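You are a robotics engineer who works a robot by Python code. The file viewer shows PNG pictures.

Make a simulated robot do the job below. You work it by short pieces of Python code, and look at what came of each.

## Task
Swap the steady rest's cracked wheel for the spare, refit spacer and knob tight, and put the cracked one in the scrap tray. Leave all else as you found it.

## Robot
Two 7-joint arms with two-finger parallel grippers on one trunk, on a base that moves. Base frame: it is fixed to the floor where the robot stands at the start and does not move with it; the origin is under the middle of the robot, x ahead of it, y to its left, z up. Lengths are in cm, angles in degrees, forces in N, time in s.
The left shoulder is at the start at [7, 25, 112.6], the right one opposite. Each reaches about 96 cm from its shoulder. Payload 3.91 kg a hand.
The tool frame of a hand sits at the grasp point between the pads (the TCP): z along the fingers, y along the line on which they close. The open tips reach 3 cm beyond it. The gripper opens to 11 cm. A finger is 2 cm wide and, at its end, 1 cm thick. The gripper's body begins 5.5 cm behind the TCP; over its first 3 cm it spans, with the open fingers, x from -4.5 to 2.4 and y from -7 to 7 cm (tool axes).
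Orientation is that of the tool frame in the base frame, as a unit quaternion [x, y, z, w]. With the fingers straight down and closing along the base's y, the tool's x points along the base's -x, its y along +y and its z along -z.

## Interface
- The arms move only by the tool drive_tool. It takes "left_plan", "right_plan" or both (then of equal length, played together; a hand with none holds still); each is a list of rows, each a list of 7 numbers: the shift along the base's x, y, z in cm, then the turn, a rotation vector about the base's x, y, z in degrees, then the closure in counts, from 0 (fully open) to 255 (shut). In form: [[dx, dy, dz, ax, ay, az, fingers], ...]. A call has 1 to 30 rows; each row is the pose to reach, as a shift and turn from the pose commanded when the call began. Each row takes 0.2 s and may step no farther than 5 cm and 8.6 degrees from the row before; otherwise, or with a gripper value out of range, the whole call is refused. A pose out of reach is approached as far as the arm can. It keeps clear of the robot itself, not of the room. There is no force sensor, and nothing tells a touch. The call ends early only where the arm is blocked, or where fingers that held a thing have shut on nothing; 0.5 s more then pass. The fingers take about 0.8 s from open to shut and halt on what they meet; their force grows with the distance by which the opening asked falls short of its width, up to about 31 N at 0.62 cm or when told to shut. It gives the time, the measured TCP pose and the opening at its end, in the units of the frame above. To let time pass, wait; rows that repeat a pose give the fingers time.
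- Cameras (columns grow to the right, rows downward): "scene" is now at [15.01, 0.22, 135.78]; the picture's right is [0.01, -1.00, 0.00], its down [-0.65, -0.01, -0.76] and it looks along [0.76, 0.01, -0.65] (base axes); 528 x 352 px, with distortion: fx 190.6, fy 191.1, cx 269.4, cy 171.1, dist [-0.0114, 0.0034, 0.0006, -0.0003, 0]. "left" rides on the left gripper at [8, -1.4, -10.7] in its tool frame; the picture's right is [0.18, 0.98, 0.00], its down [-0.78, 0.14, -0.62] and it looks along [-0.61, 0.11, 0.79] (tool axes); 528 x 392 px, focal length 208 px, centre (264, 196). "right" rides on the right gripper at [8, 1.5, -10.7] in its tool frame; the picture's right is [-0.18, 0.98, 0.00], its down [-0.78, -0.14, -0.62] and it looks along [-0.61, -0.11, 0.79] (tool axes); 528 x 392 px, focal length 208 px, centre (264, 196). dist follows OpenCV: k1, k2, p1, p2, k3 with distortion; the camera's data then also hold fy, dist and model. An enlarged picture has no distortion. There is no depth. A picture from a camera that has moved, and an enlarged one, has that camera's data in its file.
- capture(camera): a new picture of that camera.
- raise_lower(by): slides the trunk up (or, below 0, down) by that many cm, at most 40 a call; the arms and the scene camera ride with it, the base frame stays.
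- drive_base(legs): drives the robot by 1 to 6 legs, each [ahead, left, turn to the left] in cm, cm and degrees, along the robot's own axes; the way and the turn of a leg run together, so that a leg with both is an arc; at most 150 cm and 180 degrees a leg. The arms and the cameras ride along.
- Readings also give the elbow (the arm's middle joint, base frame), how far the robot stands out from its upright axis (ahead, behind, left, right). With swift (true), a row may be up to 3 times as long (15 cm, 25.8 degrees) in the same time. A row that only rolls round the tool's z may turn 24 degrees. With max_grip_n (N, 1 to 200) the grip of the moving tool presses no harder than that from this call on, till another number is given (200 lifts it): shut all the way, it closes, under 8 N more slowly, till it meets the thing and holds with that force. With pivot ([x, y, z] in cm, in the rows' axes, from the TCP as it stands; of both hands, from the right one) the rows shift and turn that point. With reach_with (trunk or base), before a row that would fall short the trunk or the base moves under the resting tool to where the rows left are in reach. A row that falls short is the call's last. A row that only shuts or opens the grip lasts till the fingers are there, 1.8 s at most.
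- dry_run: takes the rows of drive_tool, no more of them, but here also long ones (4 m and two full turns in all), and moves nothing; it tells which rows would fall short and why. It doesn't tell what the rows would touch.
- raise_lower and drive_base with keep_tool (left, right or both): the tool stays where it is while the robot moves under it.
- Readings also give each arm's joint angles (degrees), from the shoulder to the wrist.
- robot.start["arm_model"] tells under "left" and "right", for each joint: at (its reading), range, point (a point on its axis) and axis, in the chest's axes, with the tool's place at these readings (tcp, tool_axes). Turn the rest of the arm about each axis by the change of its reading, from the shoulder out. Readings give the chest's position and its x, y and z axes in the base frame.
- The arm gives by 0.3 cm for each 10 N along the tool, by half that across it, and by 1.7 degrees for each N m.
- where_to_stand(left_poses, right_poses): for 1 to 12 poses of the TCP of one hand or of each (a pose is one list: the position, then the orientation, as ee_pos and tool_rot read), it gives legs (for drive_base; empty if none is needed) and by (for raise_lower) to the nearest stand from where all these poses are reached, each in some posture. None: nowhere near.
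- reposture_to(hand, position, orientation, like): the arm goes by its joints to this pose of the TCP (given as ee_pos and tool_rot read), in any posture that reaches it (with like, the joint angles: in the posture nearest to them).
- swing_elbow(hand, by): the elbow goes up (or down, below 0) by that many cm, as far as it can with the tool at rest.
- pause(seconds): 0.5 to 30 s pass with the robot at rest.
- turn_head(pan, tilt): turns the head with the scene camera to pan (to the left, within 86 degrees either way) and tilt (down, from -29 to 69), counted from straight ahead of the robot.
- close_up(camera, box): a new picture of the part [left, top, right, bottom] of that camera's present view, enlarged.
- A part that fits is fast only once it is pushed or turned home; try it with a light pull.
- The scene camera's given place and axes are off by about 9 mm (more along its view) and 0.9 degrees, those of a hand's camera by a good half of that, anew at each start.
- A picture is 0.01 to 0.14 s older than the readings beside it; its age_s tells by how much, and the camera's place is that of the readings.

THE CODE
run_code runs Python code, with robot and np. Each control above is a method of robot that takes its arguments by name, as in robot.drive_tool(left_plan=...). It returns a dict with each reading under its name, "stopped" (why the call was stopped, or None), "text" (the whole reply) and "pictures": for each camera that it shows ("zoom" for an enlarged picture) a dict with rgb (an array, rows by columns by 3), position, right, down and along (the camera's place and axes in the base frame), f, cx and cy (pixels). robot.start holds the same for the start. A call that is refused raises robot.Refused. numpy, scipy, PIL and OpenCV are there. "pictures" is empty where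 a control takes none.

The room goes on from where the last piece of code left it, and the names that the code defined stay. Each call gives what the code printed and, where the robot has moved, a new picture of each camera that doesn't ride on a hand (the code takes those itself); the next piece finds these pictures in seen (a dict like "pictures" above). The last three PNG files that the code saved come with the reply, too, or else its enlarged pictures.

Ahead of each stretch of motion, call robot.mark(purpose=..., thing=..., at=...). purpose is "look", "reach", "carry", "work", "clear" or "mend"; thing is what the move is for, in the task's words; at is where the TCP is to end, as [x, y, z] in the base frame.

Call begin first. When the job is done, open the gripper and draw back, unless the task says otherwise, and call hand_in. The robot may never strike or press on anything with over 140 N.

Request:
begin()

```text
The code runs in /workdir/runs/start0.
t: 0.0
left_ee_pos: [57.14, 26.58, 104.6]
left_tool_rot: [0.0, 1.0, 0.0, -0.001]
left_width: 10.99
left_joint angles: [82.7, 47.5, -63.0, 103.1, -90.1, 112.1, -125.6]
left_elbow: [35.33, 53.3, 110.14]
right_ee_pos: [48.82, -11.42, 106.78]
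right_tool_rot: [0.0, 1.0, 0.0, -0.001]
right_width: 11.01
right_joint angles: [84.2, 31.4, -61.5, 113.9, -84.2, 115.2, -97.5]
right_elbow: [42.59, -44.22, 110.16]
trunk travel left (down, up): [-56.1, 37.9]
robot x, y, heading: [0.37, -0.06, -0.1]
stands out: [62.8, 29.0, 61.8, 52.3]
chest position: [0.56, 0.02, 112.54]
chest axes: [[1.0, 0.0, -0.0041], [0.0, 1.0, -0.0005], [0.0041, 0.0005, 1.0]]
head pan, tilt: [0.9, 40.2]
at 0 s; pictures: scene
```

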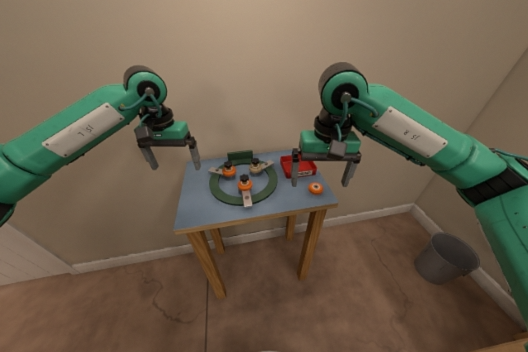

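```python
from PIL import Image
import json
print(robot.start.keys())
print(robot.start['text'])
print(robot.start['arm_model'])
r=robot.close_up(camera='scene', box=[165,130,345,250])
print({k:v for k,v in r['pictures']['zoom'].items() if k!='rgb'}, r['pictures']['zoom']['rgb'].shape)
Z0=r['pictures']['zoom']
r=robot.close_up(camera='scene', box=[200,145,290,210])
Z1=r['pictures']['zoom']
print({k:v for k,v in r['pictures']['zoom'].items() if k!='rgb'}, r['pictures']['zoom']['rgb'].shape)
```

```text
dict_keys(['stopped', 'text', 't', 'left_ee_pos', 'left_tool_rot', 'left_width', 'left_joint angles', 'left_elbow', 'right_ee_pos', 'right_tool_rot', 'right_width', 'right_joint angles', 'right_elbow', 'trunk travel left (down, up)', 'robot x, y, heading', 'stands out', 'chest position', 'chest axes', 'head pan, tilt', 'pictures', 'arm_model'])
t: 0.0
left_ee_pos: [57.14, 26.58, 104.6]
left_tool_rot: [0.0, 1.0, 0.0, -0.001]
left_width: 10.99
left_joint angles: [82.7, 47.5, -63.0, 103.1, -90.1, 112.1, -125.6]
left_elbow: [35.33, 53.3, 110.14]
right_ee_pos: [48.82, -11.42, 106.78]
right_tool_rot: [0.0, 1.0, 0.0, -0.001]
right_width: 11.01
right_joint angles: [84.2, 31.4, -61.5, 113.9, -84.2, 115.2, -97.5]
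right_elbow: [42.59, -44.22, 110.16]
trunk travel left (down, up): [-56.1, 37.9]
robot x, y, heading: [0.37, -0.06, -0.1]
stands out: [62.8, 29.0, 61.8, 52.3]
chest position: [0.56, 0.02, 112.54]
chest axes: [[1.0, 0.0, -0.0041], [0.0, 1.0, -0.0005], [0.0041, 0.0005, 1.0]]
head pan, tilt: [0.9, 40.2]
{'left': {'at': [82.72, 47.51, -62.96, 103.11, -90.15, 112.09, -125.6], 'range': [[-66.0, 170.0], [-23.0, 147.0], [-147.0, 147.0], [2.0, 144.0], [-164.0, 164.0], [-115.0, 115.0], [-172.0, 172.0]], 'point': [[6.54, 17.38, 0.07], [6.54, 24.94, 0.07], [14.59, 33.79, -0.92], [34.77, 53.23, -2.49], [42.76, 45.48, 2.01], [56.27, 26.52, 11.56], [56.31, 26.52, 6.06]], 'axis': [[0.0, -1.0, -0.0005], [0.1227, -0.0005, 0.9924], [-0.6704, -0.7374, 0.0825], [0.2234, -0.3066, -0.9253], [-0.5371, 0.7534, -0.3793], [0.8128, 0.5825, 0.006], [-0.007, -0.0006, 1.0]], 'slides': [False, False, False, False, False, False, False], 'tcp': [56.41, 26.53, -7.44], 'tool_axes': [[-1.0, -0.0004, -0.007], [-0.0004, 1.0, 0.0006], [0.007, 0.0006, -1.0]]}, 'right': {'at': [84.16, 31.4, -61.5, 113.9, -84.22, 115.23, -97.51], 'range': [[-66.0, 170.0], [-23.0, 147.0], [-147.0, 147.0], [2.0, 144.0], [-164.0, 164.0], [-115.0, 115.0], [-172.0, 172.0]], 'point': [[6.54, -17.5, 0.05], [6.54, -25.06, 0.05], [16.74, -31.31, -0.96], [41.52, -44.4, -2.44], [44.85, -34.13, 2.82], [47.74, -11.57, 13.58], [47.78, -11.56, 8.08]], 'axis': [[0.0, -1.0, -0.0005], [-0.0977, 0.0005, -0.9952], [0.8494, -0.521, -0.0836], [-0.1616, -0.4077, 0.8987], [0.1151, 0.8967, 0.4275], [-0.9914, 0.1306, -0.007], [0.0071, 0.0005, -1.0]], 'slides': [False, False, False, False, False, False, False], 'tcp': [47.88, -11.56, -5.42], 'tool_axes': [[-1.0, 0.0, -0.0071], [0.0, 1.0, 0.0005], [0.0071, 0.0005, -1.0]]}}
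{'position': array([ 15.01,   0.22, 135.78]), 'right': array([ 1.500e-02, -9.999e-01,  5.000e-04]), 'down': array([-0.6489, -0.0101, -0.7608]), 'along': array([ 0.7608,  0.0111, -0.6489]), 'f': 557.1, 'cx': 306.2, 'cy': 121.8, 'age_s': 0.04} (354, 528, 3)
{'position': array([ 15.01,   0.22, 135.78]), 'right': array([ 1.500e-02, -9.999e-01,  5.000e-04]), 'down': array([-0.6489, -0.0101, -0.7608]), 'along': array([ 0.7608,  0.0111, -0.6489]), 'f': 1039.3, 'cx': 397.3, 'cy': 142.1, 'age_s': 0.04} (354, 528, 3)
at 0 s; pictures: 002_zoom.png, 003_zoom.png
```

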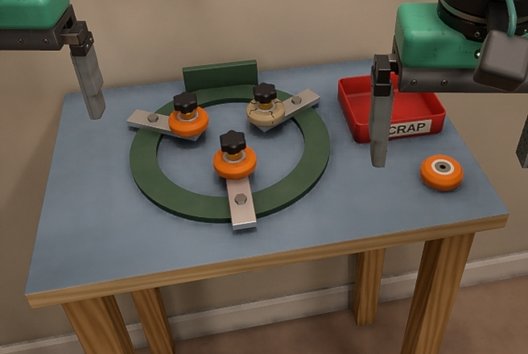

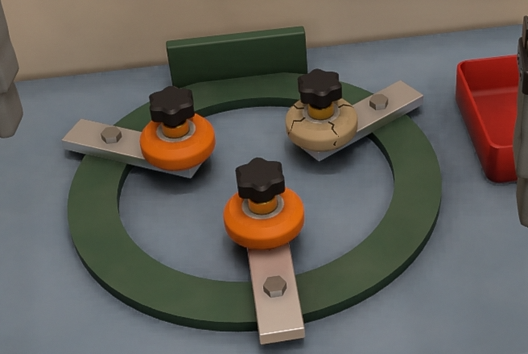

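```python
def show(p,name,scale=2):
    im=Image.fromarray(p['rgb']); im=im.resize((int(im.width*scale),int(im.height*scale)),Image.LANCZOS); im.save(name)
def info(p): return {k:v for k,v in p.items() if k!='rgb'}
def zoom(cam,box):
    return robot.close_up(camera=cam, box=[float(b) for b in box])['pictures']['zoom']
def cap(cam):
    return robot.capture(camera=cam)['pictures'][cam]
Z2=zoom('scene',[238,150,274,178]); show(Z2,'a.png'); print(info(Z2))
L0=cap('left'); R0=cap('right'); show(L0,'b.png'); show(R0,'c.png'); print(info(L0),info(R0))
```

```text
{'position': array([ 15.01,   0.22, 135.78]), 'right': array([ 1.500e-02, -9.999e-01,  5.000e-04]), 'down': array([-0.6489, -0.0101, -0.7608]), 'along': array([ 0.7608,  0.0111, -0.6489]), 'f': 2411.6, 'cx': 433.7, 'cy': 266.8, 'age_s': 0.04}
{'position': array([ 49.23,  25.07, 115.26]), 'right': array([-0.1782,  0.984 , -0.001 ]), 'down': array([0.7764, 0.1413, 0.6142]), 'along': array([ 0.6045,  0.1087, -0.7891]), 'f': 208.1, 'cx': 264.0, 'cy': 196.0, 'age_s': 0.022} {'position': array([ 40.83,  -9.97, 117.54]), 'right': array([ 1.767e-01,  9.843e-01, -1.000e-04]), 'down': array([ 0.7773, -0.1394,  0.6135]), 'along': array([ 0.6038, -0.1085, -0.7897]), 'f': 208.1, 'cx': 264.0, 'cy': 196.0, 'age_s': 0.046}
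at 0 s; pictures: a.png, b.png, c.png
```

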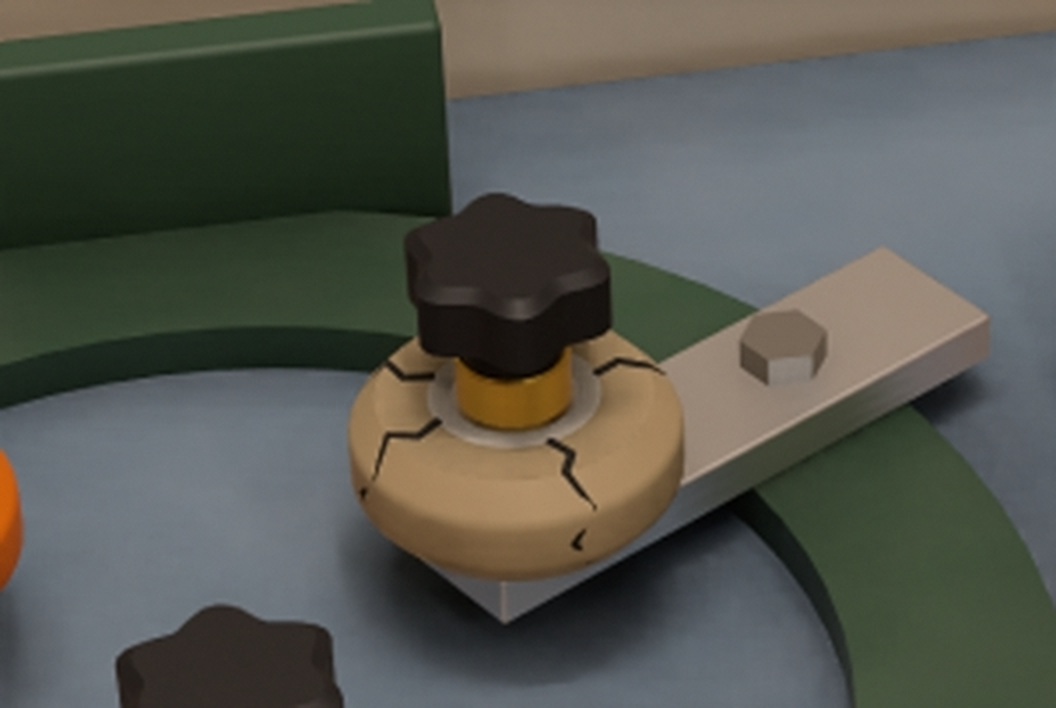

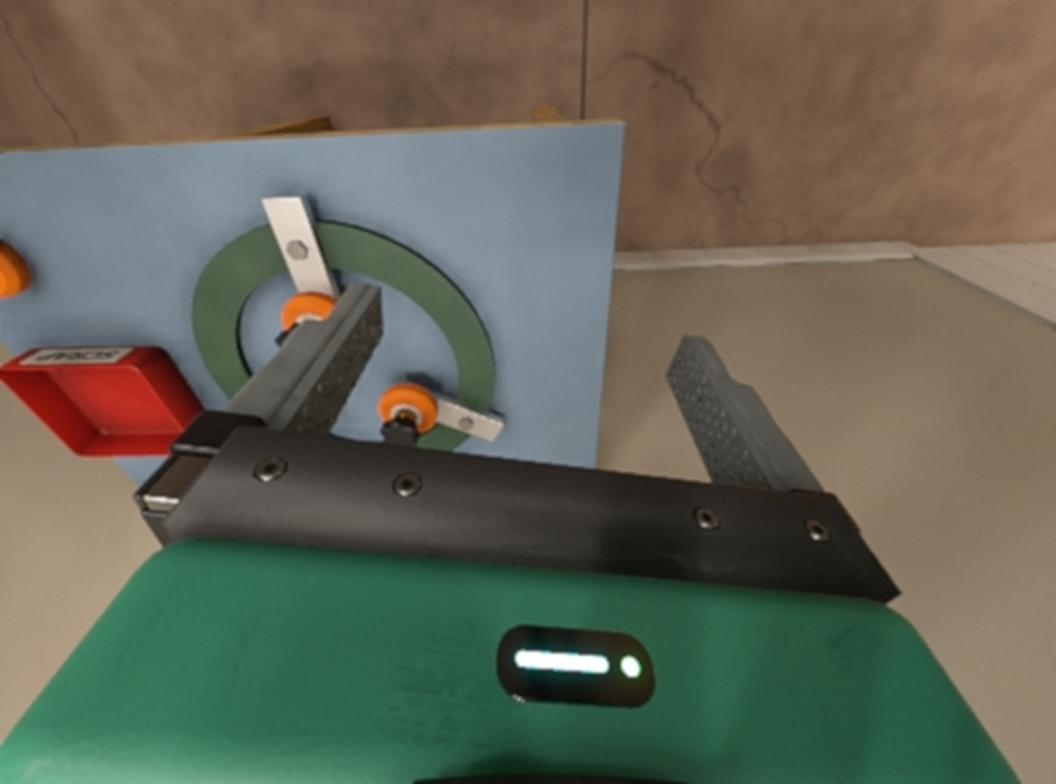

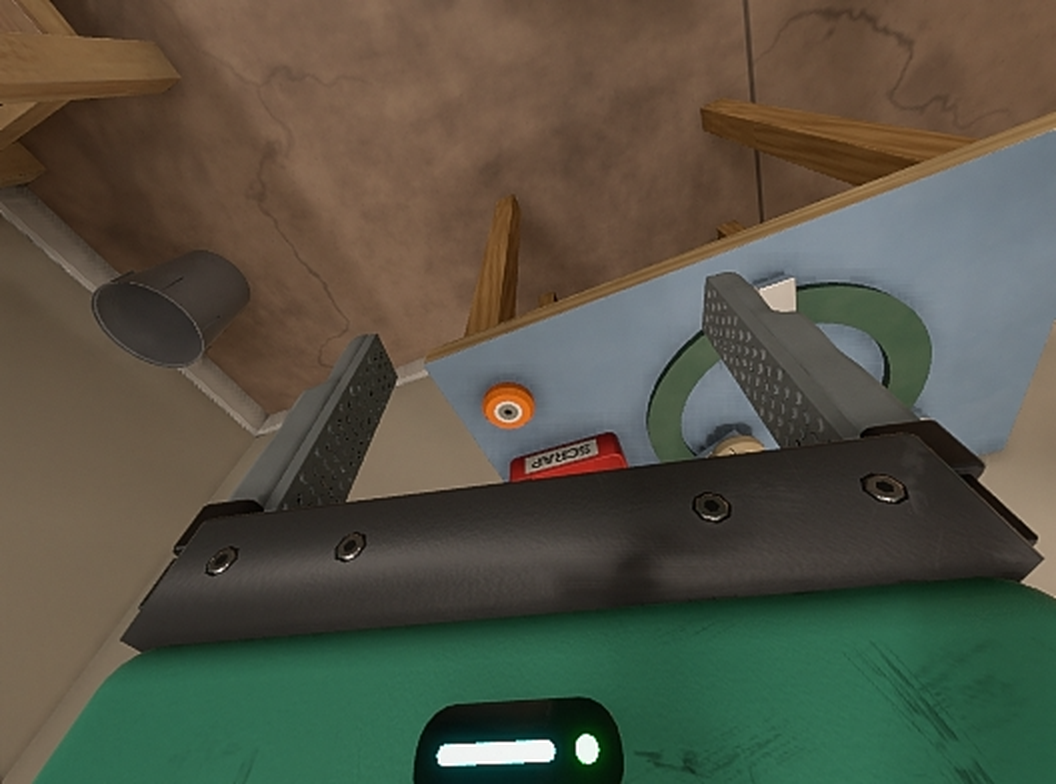

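```python
def ray(p,u,v):
    d=np.array(p['along'])+np.array(p['right'])*(u-p['cx'])/p['f']+np.array(p['down'])*(v-p['cy'])/p['f']
    return np.array(p['position'],float), d/np.linalg.norm(d)
def tri(*rs):
    A=np.zeros((3,3));b=np.zeros(3)
    for o,d in rs:
        M=np.eye(3)-np.outer(d,d);A+=M;b+=M@o
    x=np.linalg.solve(A,b)
    return x.round(2),[round(float(np.linalg.norm(np.cross(x-o,d))),2) for o,d in rs]
def onz(p,u,v,z):
    o,d=ray(p,u,v); return o+d*(z-o[2])/d[2]
def proj(p,x):
    d=np.array(x,float)-p['position']; z=d@p['along']
    return np.stack([p['cx']+p['f']*(d@p['right'])/z,p['cy']+p['f']*(d@p['down'])/z],-1)
print('FL',tri(ray(Z0,28,295),ray(L0,311,62)))
print('FR',tri(ray(Z0,508,214),ray(R0,213.5,181.5)))
print('spare',tri(ray(Z0,443,167),ray(R0,254,206)))
print('nearbolt',tri(ray(Z1,274,284),ray(L0,148.5,125)))
print('leftbolt',tri(ray(Z1,111,132),ray(L0,233,212)))
Zs=zoom('scene',[299,177,333,201]); show(Zs,'a.png'); print(info(Zs))
Rs=zoom('right',[214,172,294,232]); show(Rs,'b.png'); print(info(Rs))
Ls=zoom('left',[175,178,265,238]); show(Ls,'c.png'); print(info(Ls))
```

```text
FL (array([51.05, 32.89, 78.17]), [0.36, 0.36])
FR (array([ 66.78, -27.38,  74.91]), [0.11, 0.11])
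spare (array([ 74.18, -18.93,  77.07]), [0.42, 0.42])
nearbolt (array([63.43,  9.22, 82.  ]), [0.45, 0.45])
leftbolt (array([79.27, 24.06, 82.34]), [0.49, 0.49])
{'position': array([ 15.01,   0.22, 135.78]), 'right': array([ 1.500e-02, -9.999e-01,  5.000e-04]), 'down': array([-0.6489, -0.0101, -0.7608]), 'along': array([ 0.7608,  0.0111, -0.6489]), 'f': 2821.9, 'cx': -427.2, 'cy': -87.4, 'age_s': 0.04}
{'position': array([ 40.83,  -9.97, 117.54]), 'right': array([ 1.767e-01,  9.843e-01, -1.000e-04]), 'down': array([ 0.7773, -0.1394,  0.6135]), 'along': array([ 0.6038, -0.1085, -0.7897]), 'f': 1359.6, 'cx': 329.3, 'cy': 156.8, 'age_s': 0.046}
{'position': array([ 49.23,  25.07, 115.26]), 'right': array([-0.1782,  0.984 , -0.001 ]), 'down': array([0.7764, 0.1413, 0.6142]), 'along': array([ 0.6045,  0.1087, -0.7891]), 'f': 1220.9, 'cx': 522.1, 'cy': 125.6, 'age_s': 0.022}
at 0 s; pictures: a.png, b.png, c.png
```

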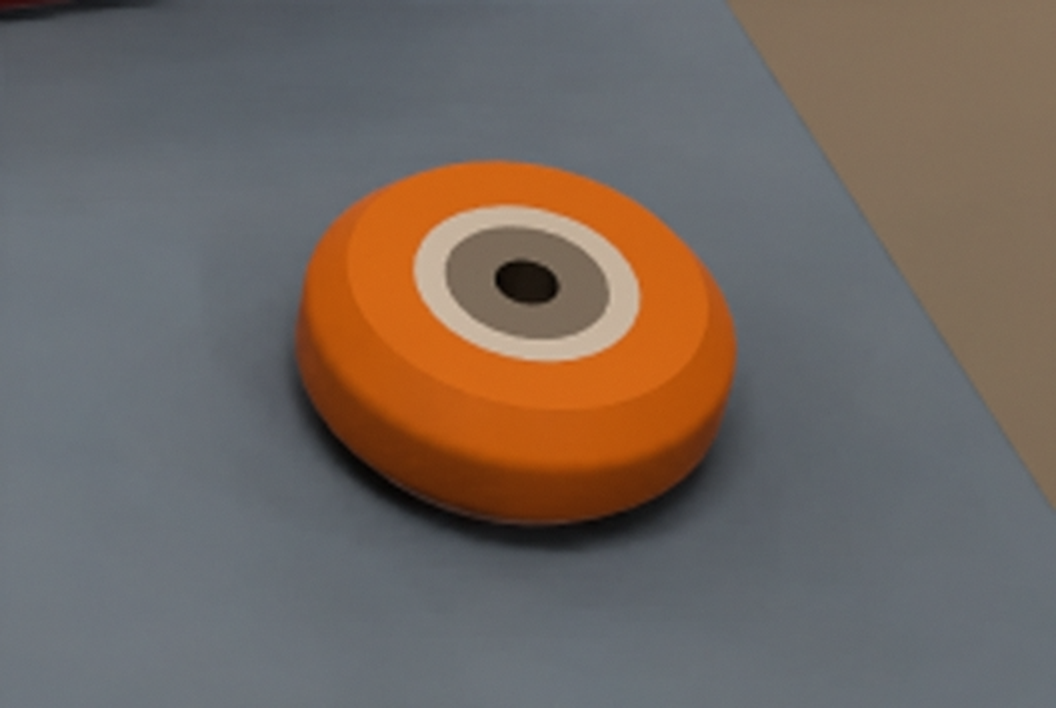

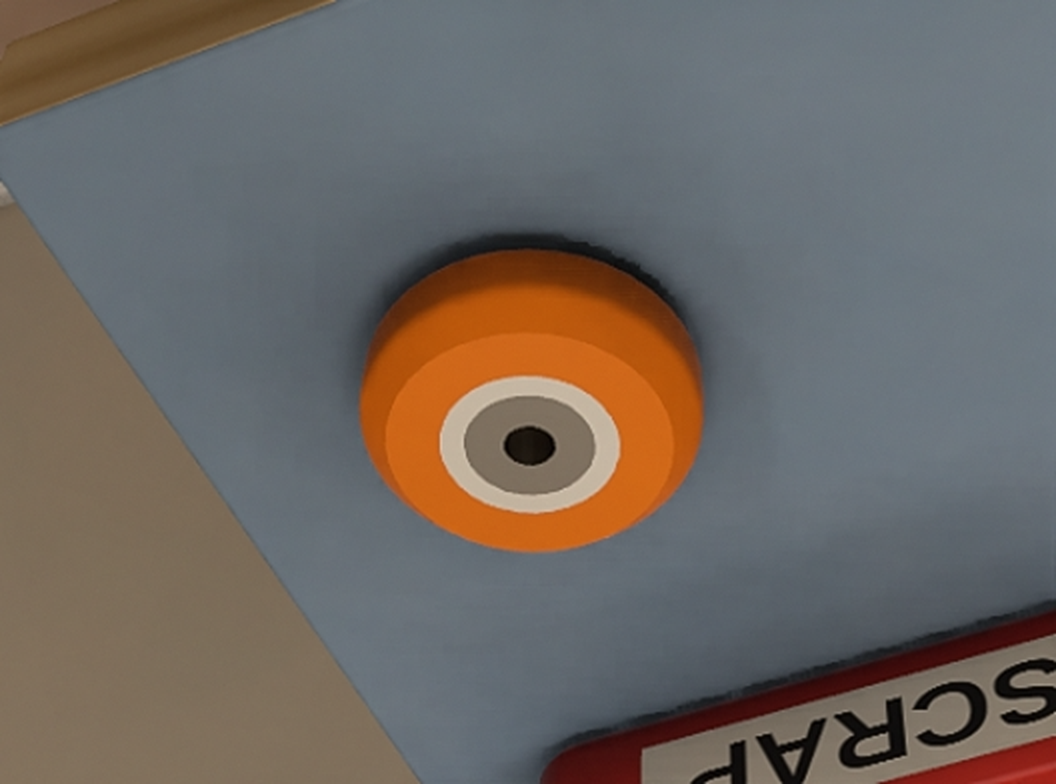

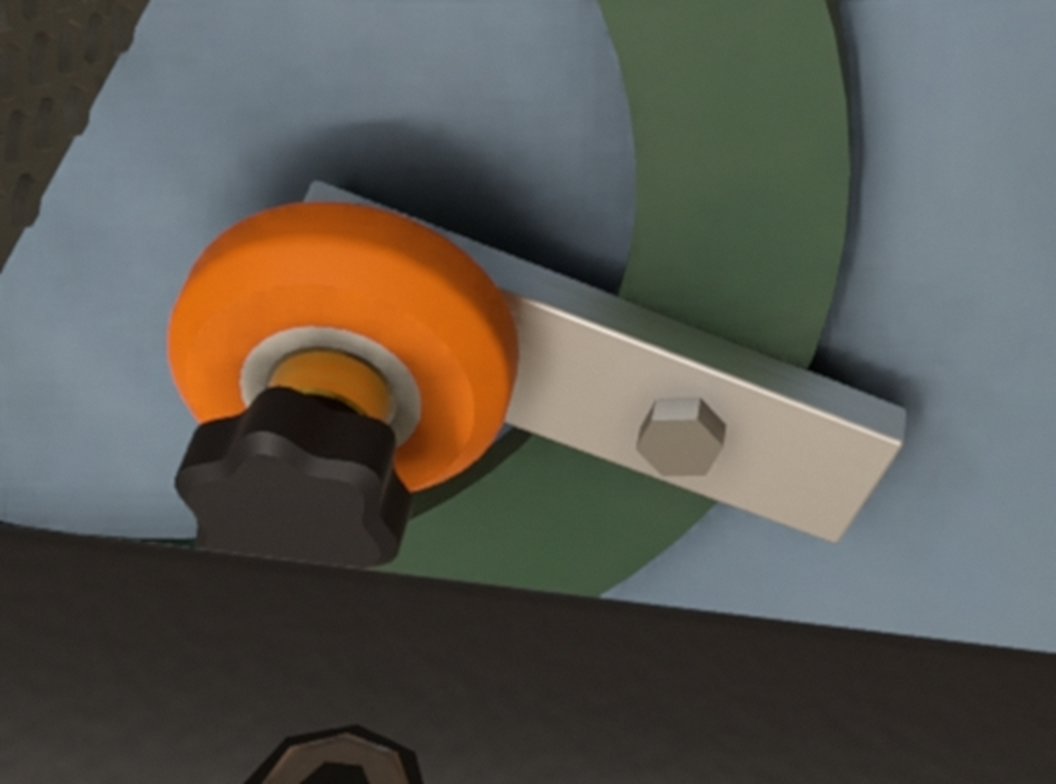

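```python
from scipy.spatial.transform import Rotation as Rot
from PIL import ImageDraw
import pickle
SH={}
def shot(name,cam,box=None):
    r=robot.capture(camera=cam) if box is None else robot.close_up(camera=cam, box=[float(b) for b in box])
    p=dict(r['pictures'][cam if box is None else 'zoom']); p['cam']=cam
    p['st']={k:v for k,v in r.items() if k not in('pictures','text')}
    SH[name]=p; return p
def grid(p,name,scale=2,step=50):
    im=Image.fromarray(p['rgb']); im=im.resize((im.width*scale,im.height*scale),Image.LANCZOS)
    im.save(name)
p=shot('Rf1','right',[140,155,228,221]); show(p,'a.png'); print(p['st'], p['f'],p['cx'],p['cy'])
p=shot('Rf2','right',[325,125,413,191]); show(p,'b.png')
p=shot('Sfr','scene',[280,130,370,195]); show(p,'c.png')
```

```text
{'stopped': None, '5.94 times; it has an f, cx and cy of its own': ''} 1236.0 739.2 243.5
at 0 s; pictures: a.png, b.png, c.png
```

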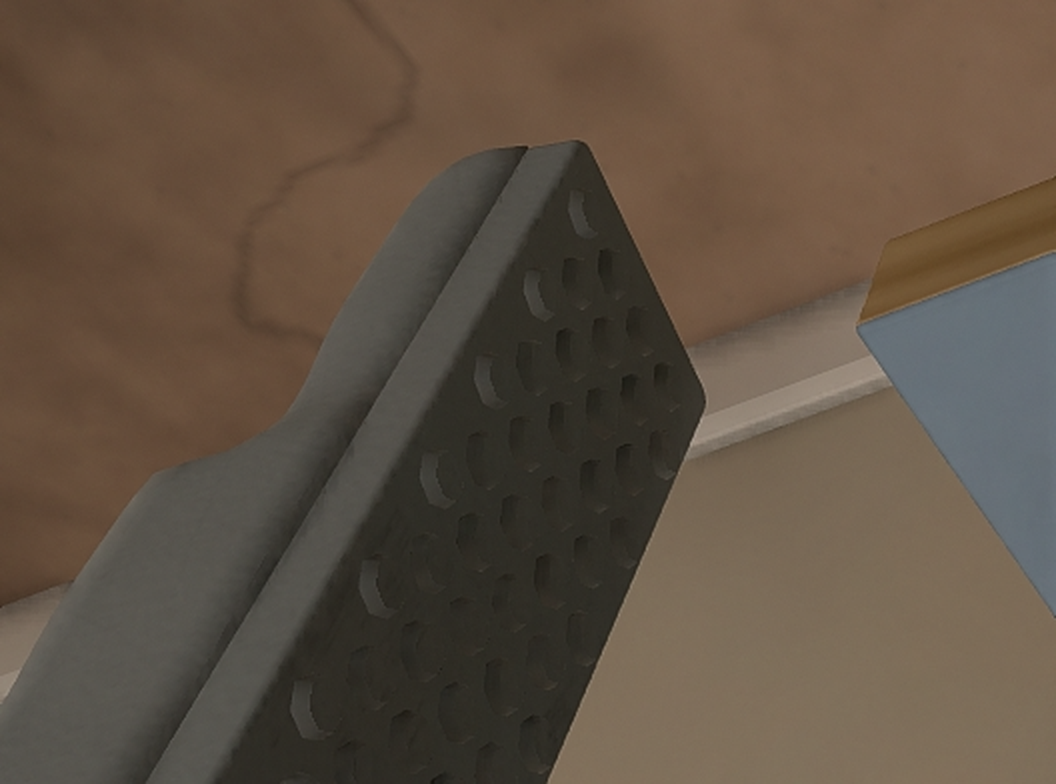

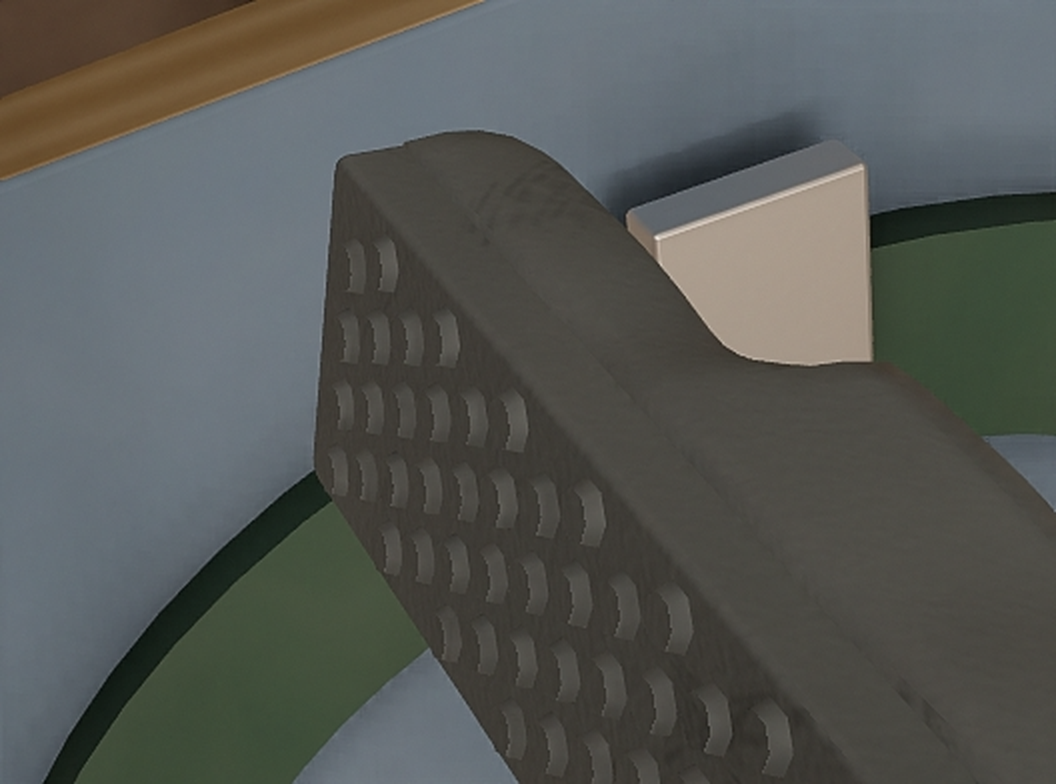

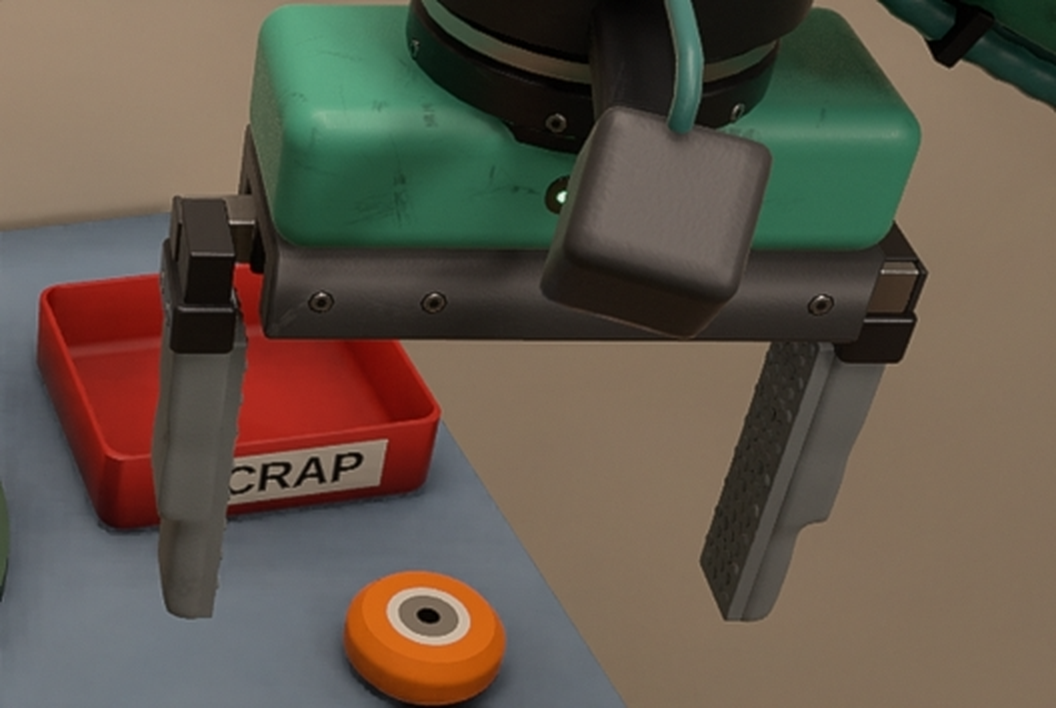

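```python
STATE=dict(robot.start)
def shot(name,cam,box=None):
    r=robot.capture(camera=cam) if box is None else robot.close_up(camera=cam, box=[float(b) for b in box])
    p=dict(r['pictures'][cam if box is None else 'zoom']); p['cam']=cam
    p['st']={k:v for k,v in STATE.items() if k not in('pictures','text','arm_model')}
    SH[name]=p; return p
for k in SH: SH[k]['st']={k2:v for k2,v in STATE.items() if k2 not in('pictures','text','arm_model')}
for n,p,c in [('Z0',Z0,'scene'),('Z1',Z1,'scene'),('Z2',Z2,'scene'),('Zs',Zs,'scene'),('L0',L0,'left'),('Ls',Ls,'left'),('R0',R0,'right'),('Rs',Rs,'right')]:
    p=dict(p);p['cam']=c;p['st']=SH['Rf1']['st'];SH[n]=p
print(robot.capture(camera='left')['text'])
print(repr(STATE['left_tool_rot']),repr(STATE['left_ee_pos']))
p=shot('Lf1','left',[120,90,230,180]); show(p,'a.png')
p=shot('Lf2','left',[305,150,393,216]); show(p,'b.png')
p=shot('Sfl','scene',[130,125,220,185]); show(p,'c.png')
```

```text
taken
[0.0, 1.0, 0.0, -0.001] [57.14, 26.58, 104.6]
at 0 s; pictures: a.png, b.png, c.png
```

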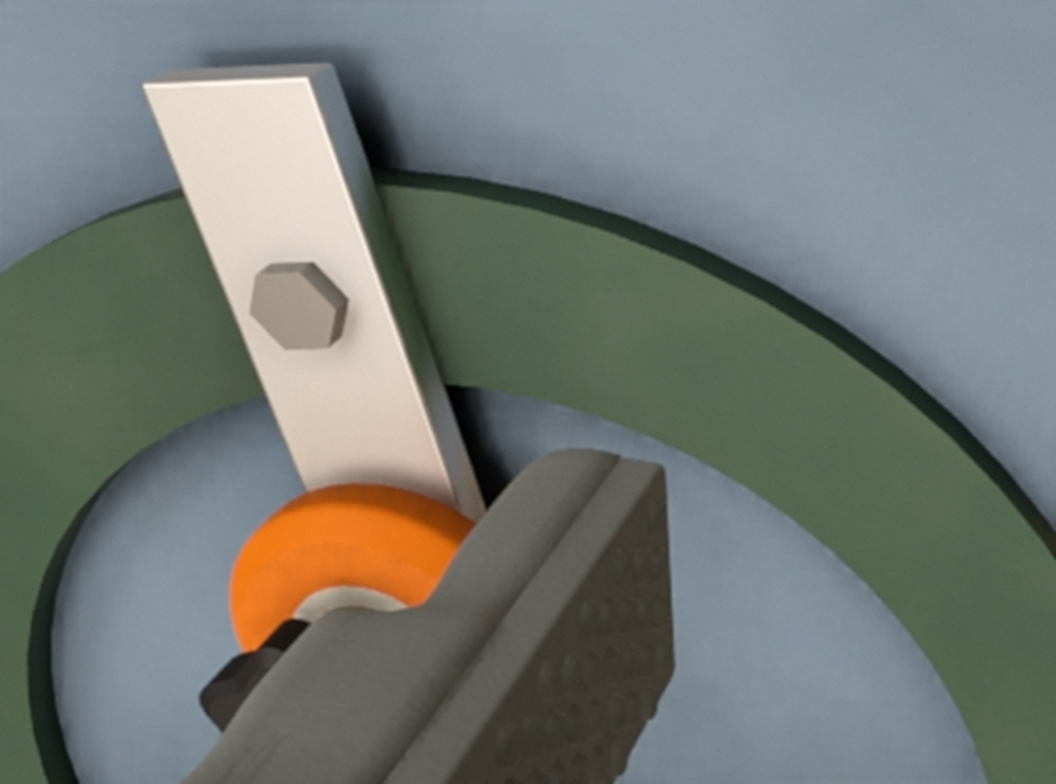

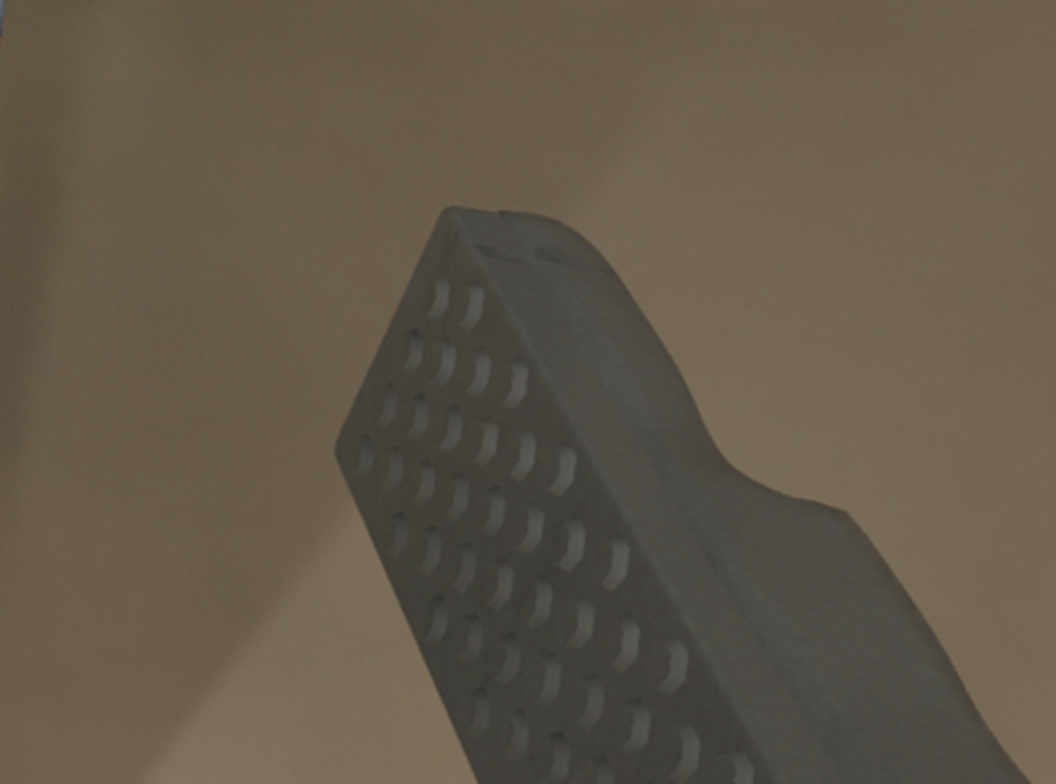

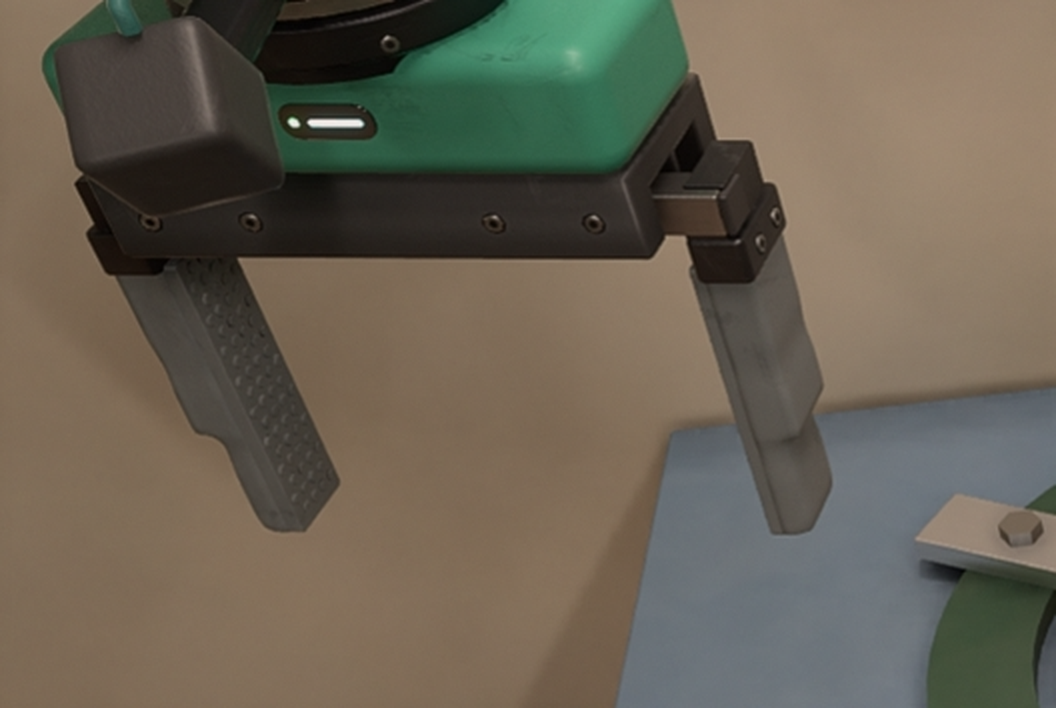

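```python
p=shot('Lc','left',[265,30,353,96]); show(p,'a.png')
p=shot('Sc1','scene',[165,180,265,245]); show(p,'b.png')
p=shot('Sc2','scene',[290,175,350,215]); show(p,'c.png')
```

```text
at 0 s; pictures: a.png, b.png, c.png
```

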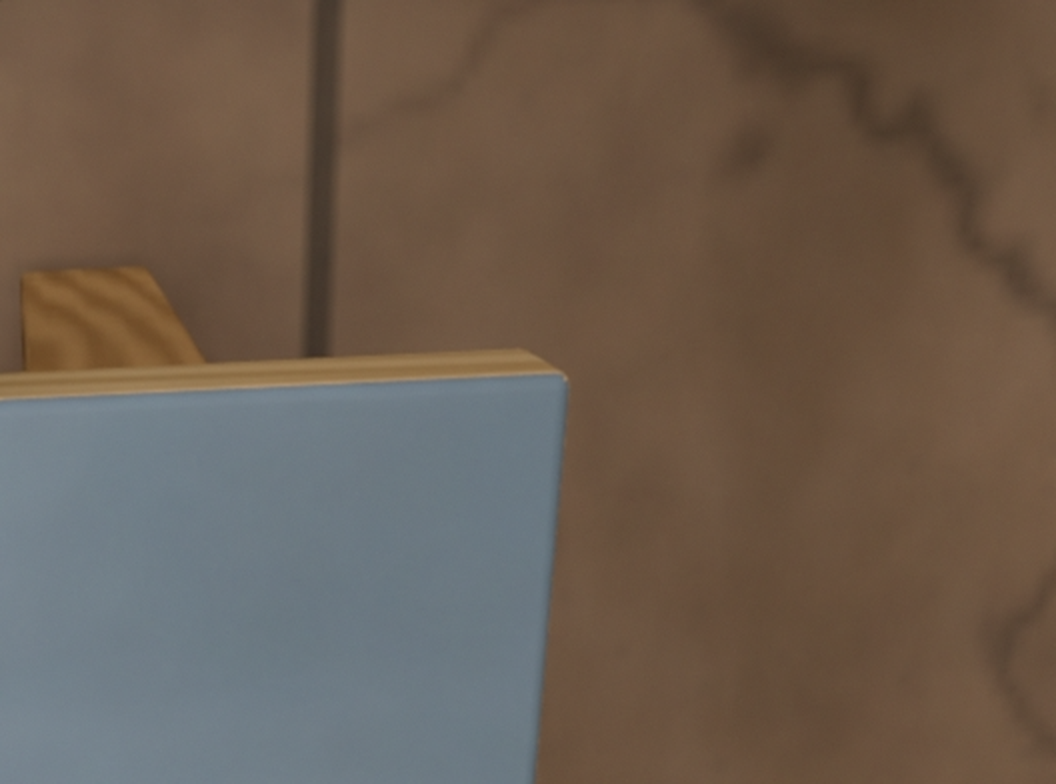

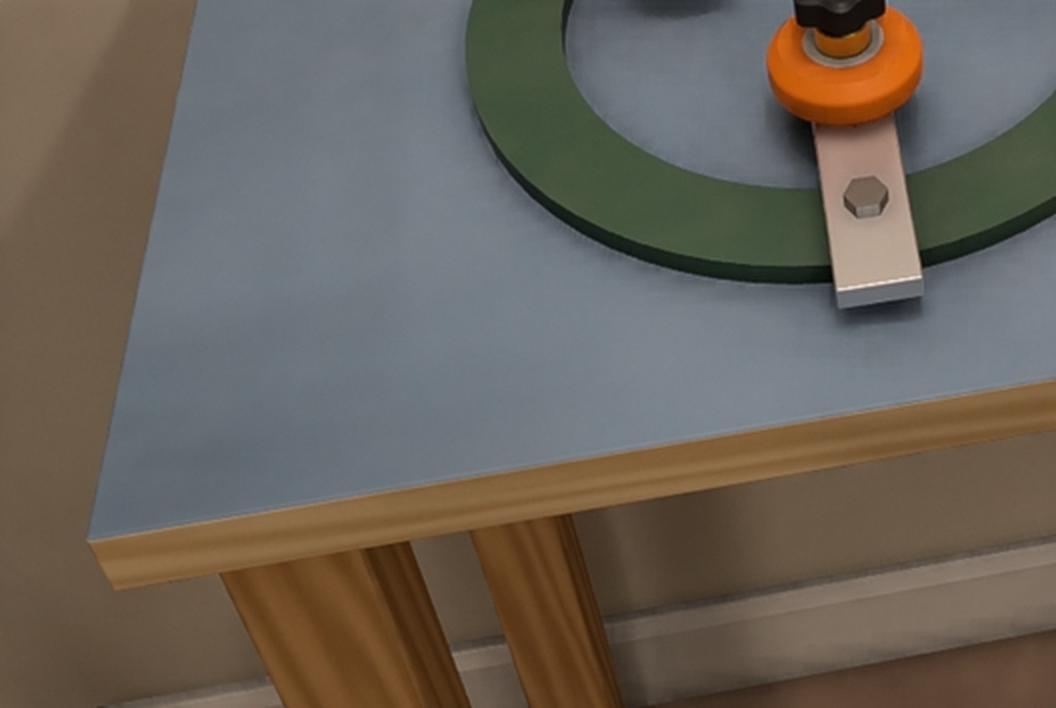

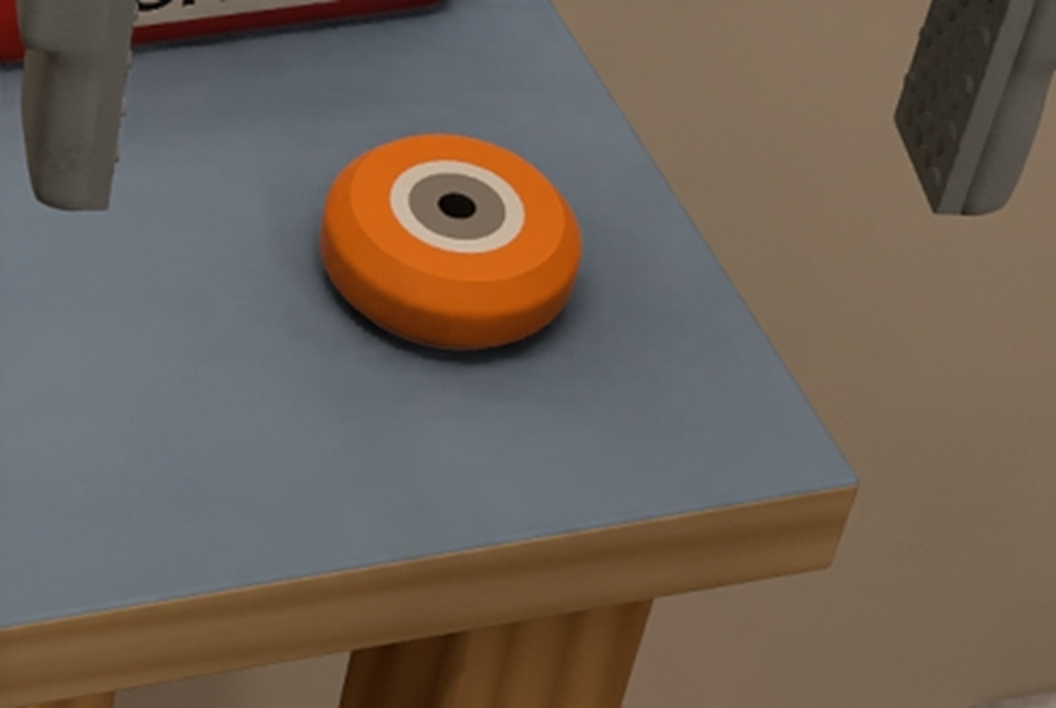

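```python
from scipy.optimize import least_squares
OBS=[] # (shot, name, U,V) in 2x px
def ob(s,**k):
    for n,(U,V) in k.items(): OBS.append((s,n,U,V))
# tool points: R/L + f + sign x + sign y ; screws s1..s4 from -y to +y
ob('Rf1',R_fpm=(583,140),R_fmm=(707,402),FR=(857,327))
ob('Rf2',R_fpp=(337,158),R_fmp=(314,468),NAl=(865,165),NAr=(656,238))
ob('Lf1',L_fpm=(664,464),L_fmm=(676,667),NAl=(309,78),NAr=(144,85),NB=(295,310))
ob('Lf2',L_fpp=(446,206),L_fmp=(334,450))
ob('Sc2',R_fpm=(935,213),R_fmm=(894,118),R_fpp=(108,210),FR=(858,483),SP=(457,205))
ob('Sfl',L_fpp=(304,531),L_fmp=(340,483),L_fpm=(772,534),L_s4=(151,221),L_s3=(251,222),L_s2=(493,223),L_s1=(594,223),LB=(1020,524),LAn=(915,541),LAf=(957,494),BL=(671,433))
ob('Sfr',R_s4=(321,301),R_s3=(433,302),R_s1=(820,304))
ob('L0',L_s1=(271,468),L_s2=(407,485),L_s3=(707,518),L_s4=(817,530))
ob('R0',R_s1=(222,561),R_s2=(350,546),R_s3=(711,506),R_s4=(884,488))
ob('Sc1',FL=(88,541),NAl=(837,291),NAr=(922,277),NB=(866,192))
ob('Lc',FL=(567,376))
ob('Zs',SP=(527,282)); ob('Rs',SP=(529,445))
ob('Ls',LB=(681,447),LAn=(901,443),LAf=(836,542))
ob('Z2',RB=(783,335),RAf=(884,247),RAn=(990,317))
SAMEZ=[['FL','FR','BL'],['NAl','NAr','LAn','LAf','RAf','RAn'],['NB','LB','RB']]
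CAMS=['scene','left','right']
def camR(p):
    M=np.stack([p['right'],p['down'],p['along']],1); U,_,Vt=np.linalg.svd(M); return U@Vt
def corr(p,c=None):
    c=CAL[p['cam']] if c is None else c
    R=camR(p); q=dict(p); q['position']=np.array(p['position'])+R@c[:3]
    R2=R@Rot.from_rotvec(np.radians(c[3:6])).as_matrix()
    q['right'],q['down'],q['along']=R2[:,0],R2[:,1],R2[:,2]; return q
def toolpose(st,h): return np.array(st[h+'_ee_pos'],float),Rot.from_quat(st[h+'_tool_rot']).as_matrix()
def toolpt(n,st,g):
    h='left' if n[0]=='L' else 'right'; P,R=toolpose(st,h); k=n[2:]
    if k[0]=='f':
        x=np.array([g[0]*(1 if k[1]=='p' else -1),(st[h+'_width']/2+g[1])*(1 if k[2]=='p' else -1),g[2]])
    else:
        x=np.array([g[3],[-g[4],-g[5],g[5],g[4]][int(k[1])-1],g[6]])
    return P+R@x
CAL={c:np.zeros(6) for c in CAMS}; G=np.array([1,0,3,2.4,5,3,-6.5]); W={}
def bundle(verbose=True):
    global G
    names=sorted({o[1] for o in OBS if o[1][1]!='_'})
    for n in names:
        if n not in W:
            o=[o for o in OBS if o[1]==n][0]; W[n]=onz(corr(SH[o[0]]),o[2]/2,o[3]/2,80)
    poses=sorted({(SH[o[0]]['cam'],SH[o[0]]['st']['t']) for o in OBS})
    x0=np.concatenate([CAL[c] for c in CAMS]+[G]+[W[n] for n in names]+[np.zeros(6*len(poses))])
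    def un(x):
        cal={c:x[6*i:6*i+6] for i,c in enumerate(CAMS)}; g=x[18:25]
        w={n:x[25+3*i:28+3*i] for i,n in enumerate(names)}; k=25+3*len(names)
        e={p:x[k+6*i:k+6*i+6] for i,p in enumerate(poses)}
        return cal,g,w,e
    def res(x,det=False):
        cal,g,w,e=un(x); r=[]; cc={}
        for s,n,U,V in OBS:
            if s not in cc: cc[s]=corr(SH[s],cal[SH[s]['cam']]+e[(SH[s]['cam'],SH[s]['st']['t'])])
            p=cc[s]; X=toolpt(n,p['st'],g) if n[1]=='_' else w[n]
            d=proj(p,X)*2-[U,V]
            sg=np.hypot(1.5,0.02*2*p['f']/np.linalg.norm(X-p['position']))
            if det and np.abs(d/sg).max()>1.8: print('  big',s,n,d.round(1))
            r+=list(d/sg)
        for grp in SAMEZ:
            zs=np.array([w[n][2] for n in grp if n in w]); r+=list((zs-zs.mean())/0.02)
        for c in CAMS:
            s=1 if c=='scene' else .55
            r+=list(cal[c]/(s*np.array([.6,.6,.9,.6,.6,.6])))
        r+=list((g[:3]-[1,0,3])/[.05,.05,.04])
        for p in poses: r+=list(e[p]/[.03,.03,.03,.06,.06,.06])
        return np.array(r)
    s=least_squares(res,x0); cal,G,w,e=un(s.x); CAL.update(cal); W.update(w)
    C=np.sqrt(np.diag(np.linalg.pinv(s.jac.T@s.jac))); sc,sg,sw,_=un(C)
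    res(s.x,True); print('cost',2*s.cost,len(s.fun)-len(s.x))
    if verbose:
        for c in CAMS: print(c,CAL[c].round(2),sc[c].round(2))
        print('G',G.round(2))
        for n in names: print(n,W[n].round(2),sw[n].round(2))
np.set_printoptions(suppress=True,linewidth=150)
bundle()
```

```text
cost 40.53287555071603 77
scene [-0.17 -0.06  0.65  0.67  0.51  0.13] [0.07 0.13 0.06 0.16 0.09 0.07]
left [-0.02  0.21  0.08  0.26 -0.4   0.14] [0.04 0.06 0.06 0.17 0.1  0.09]
right [-0.28  0.15  1.34  0.25 -0.45  0.24] [0.04 0.06 0.06 0.17 0.09 0.08]
G [ 0.96  0.07  3.    2.28  4.57  2.51 -6.4 ]
BL [88.74 40.35 79.98] [0.25 0.13 0.12]
FL [51.2  32.21 79.98] [0.07 0.05 0.12]
FR [ 63.82 -25.99  79.98] [0.14 0.08 0.12]
LAf [82.32 26.63 82.02] [0.15 0.06 0.08]
LAn [79.57 27.51 82.02] [0.14 0.06 0.08]
LB [79.92 23.56 82.55] [0.15 0.05 0.12]
NAl [59.77  9.45 82.03] [0.08 0.03 0.08]
NAr [60.39  6.63 82.03] [0.08 0.03 0.08]
NB [63.74  8.82 82.55] [0.09 0.05 0.11]
RAf [88.    0.32 82.03] [0.19 0.05 0.08]
RAn [85.87 -1.62 82.03] [0.18 0.05 0.08]
RB [84.6   2.13 82.55] [0.2  0.05 0.12]
SP [ 69.77 -17.98  82.49] [0.3  0.1  0.31]
at 0 s; pictures: none, as the robot has not moved
```

```python
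def C(n): return corr(SH[n])
def at(n,U,V,z): return onz(C(n),U/2,V/2,z).round(2)
ctr=(W['NB']+W['LB']+W['RB'])/3; print('ctr',ctr,[np.linalg.norm(W[k]-ctr) for k in('NB','LB','RB')])
d=(W['RB']-ctr);d/=np.linalg.norm(d)
for z in (84,84.5,85): x=at('Z2',514,396,z); print('wheel top',x,np.cross(d,x-ctr)[2])
for z in (87.5,88,88.5,89): x=at('Z2',507,248,z); print('knob top',x,np.cross(d,x-ctr)[2])
dist=np.linalg.norm(at('Z2',514,396,84.5)-C('Z2')['position']); s=dist/2/SH['Z2']['f']
print('wheel d',335*s,'knob',205*s,'spacer',114*s)
for nm,uv in dict(bl=(42,288),fl=(108,460),fr=(440,418)).items(): print('tray',nm,at('Sfr',*uv,83.5))
print(at('Sfr',108,528,80),at('Sfr',425,490,80))
print('plate', at('Z1',167*2,41*2,85),at('Z1',303*2,26*2,85),at('Z1',172*2,86*2,81),at('Z1',306*2,73*2,81))
AM=robot.start['arm_model']
def fk(h,q):
    m=AM[h]; R=np.eye(3); t=np.zeros(3); pts=[]
    for i in range(7):
        a=np.array(m['axis'][i]);a/=np.linalg.norm(a);p=np.array(m['point'][i])
        pts.append(R@p+t)
        Ri=Rot.from_rotvec(a*np.radians(q[i]-m['at'][i])).as_matrix()
        t=R@(p-Ri@p)+t; R=R@Ri
    return R@np.array(m['tcp'])+t, R@np.array(m['tool_axes']).T, pts
DOWN=Rot.from_quat([0,1,0,0])
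def ori(yaw): return Rot.from_euler('z',yaw,degrees=True)*DOWN
def ik(h,P,yaw,q0,chest):
    rg=np.array(AM[h]['range']); Rt=ori(yaw).as_matrix()
    def f(q):
        p,R,_=fk(h,q); return np.r_[(p+chest-P)*10,np.degrees(Rot.from_matrix(R@Rt.T).as_rotvec())*5,(q-q0)*np.array([.02]*6+[.002])]
    s=least_squares(f,np.clip(q0,rg[:,0]+.5,rg[:,1]-.5),bounds=(rg[:,0],rg[:,1])); return s.x.round(0),round(float(np.linalg.norm(s.fun[:6])),2),(fk(h,s.x)[2][3]+chest).round(0)
K=at('Z2',514,396,84.5)
for bx in (15,20,25):
    ch=np.array([bx+.5,0,112.5]); print(bx)
    for h,P,y in [('left',[K[0],K[1],90],0),('right',[K[0],K[1],86],0),('right',[K[0],K[1],96],0),('right',[69.8,-18,84],0)]:
        print('  ',h,P,ik(h,np.array(P),y,np.array(AM[h]['at']),ch))
print(robot.where_to_stand(left_poses=[[K[0],K[1],90,0,1,0,0]],right_poses=[[K[0],K[1],85.5,0,1,0,0],[69.8,-18,83.5,0,1,0,0],[83,-13,85,0,1,0,0]])['text'])
```

```text
ctr [76.0864841  11.50411759 82.54831422] [np.float64(12.63281948193851), np.float64(12.64907428208281), np.float64(12.661410673610773)]
wheel top [80.9   6.69 84.  ] 0.325515676570578
wheel top [80.26  6.63 84.5 ] -0.1885271603916503
wheel top [79.63  6.57 85.  ] -0.6951684916248415
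knob top [80.45  6.63 87.5 ] -0.047898551539821366
knob top [79.77  6.57 88.  ] -0.5915474114182291
knob top [79.09  6.5  88.5 ] -1.1419206830138648
knob top [78.41  6.44 89.  ] -1.6855695428922721
wheel d 5.735450644397483 knob 3.5097533794074147 spacer 1.9517652939143673
tray bl [88.72 -4.58 83.5 ]
tray fl [77.23 -6.7  83.5 ]
tray fr [ 79.99 -20.12  83.5 ]
[77.17 -6.92 80.  ] [ 79.64 -20.02  80.  ]
plate [89.36 20.39 85.  ] [91.84  8.93 85.  ] [88.29 20.31 81.  ] [90.37  8.76 81.  ]
15
   left [np.float64(80.26), np.float64(6.63), 90] (array([  76.,   20.,  -74.,   81., -105.,   99., -122.]), 0.0, array([ 59.,  37., 104.]))
   right [np.float64(80.26), np.float64(6.63), 86] (array([  76.,    3.,  -79.,   66., -107.,   94., -118.]), 0.01, array([ 61., -25., 103.]))
   right [np.float64(80.26), np.float64(6.63), 96] (array([  83.,    2.,  -75.,   67., -102.,  101., -117.]), 0.01, array([ 62., -25., 108.]))
   right [69.8, -18, 84] (array([  65.,   41.,  -73.,  107., -108.,   96., -118.]), 0.0, array([ 51., -50., 100.]))
20
   left [np.float64(80.26), np.float64(6.63), 90] (array([  74.,   23.,  -74.,   92., -104.,  100., -115.]), 0.0, array([ 63.,  39., 103.]))
   right [np.float64(80.26), np.float64(6.63), 86] (array([  74.,    6.,  -79.,   78., -107.,   96., -110.]), 0.01, array([ 66., -27., 102.]))
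   right [np.float64(80.26), np.float64(6.63), 96] (array([  81.,    6.,  -75.,   79., -101.,  103., -109.]), 0.01, array([ 67., -27., 107.]))
   right [69.8, -18, 84] (array([  63.,   44.,  -73.,  116., -108.,   96., -112.]), 0.0, array([ 54., -51., 100.]))
25
   left [np.float64(80.26), np.float64(6.63), 90] (array([  73.,   26.,  -74.,  102., -103.,  101., -108.]), 0.0, array([ 67.,  41., 103.]))
   right [np.float64(80.26), np.float64(6.63), 86] (array([  72.,    8.,  -79.,   88., -108.,   97., -103.]), 0.0, array([ 70., -29., 101.]))
   right [np.float64(80.26), np.float64(6.63), 96] (array([  80.,    7.,  -74.,   89., -100.,  104., -101.]), 0.0, array([ 71., -28., 106.]))
   right [69.8, -18, 84] (array([  62.,   47.,  -74.,  124., -108.,   96., -106.]), 0.0, array([ 58., -53.,  99.]))
legs: [[22.5, 0.0, 0.0]]
by: 0.0
at 0 s; pictures: scene
```

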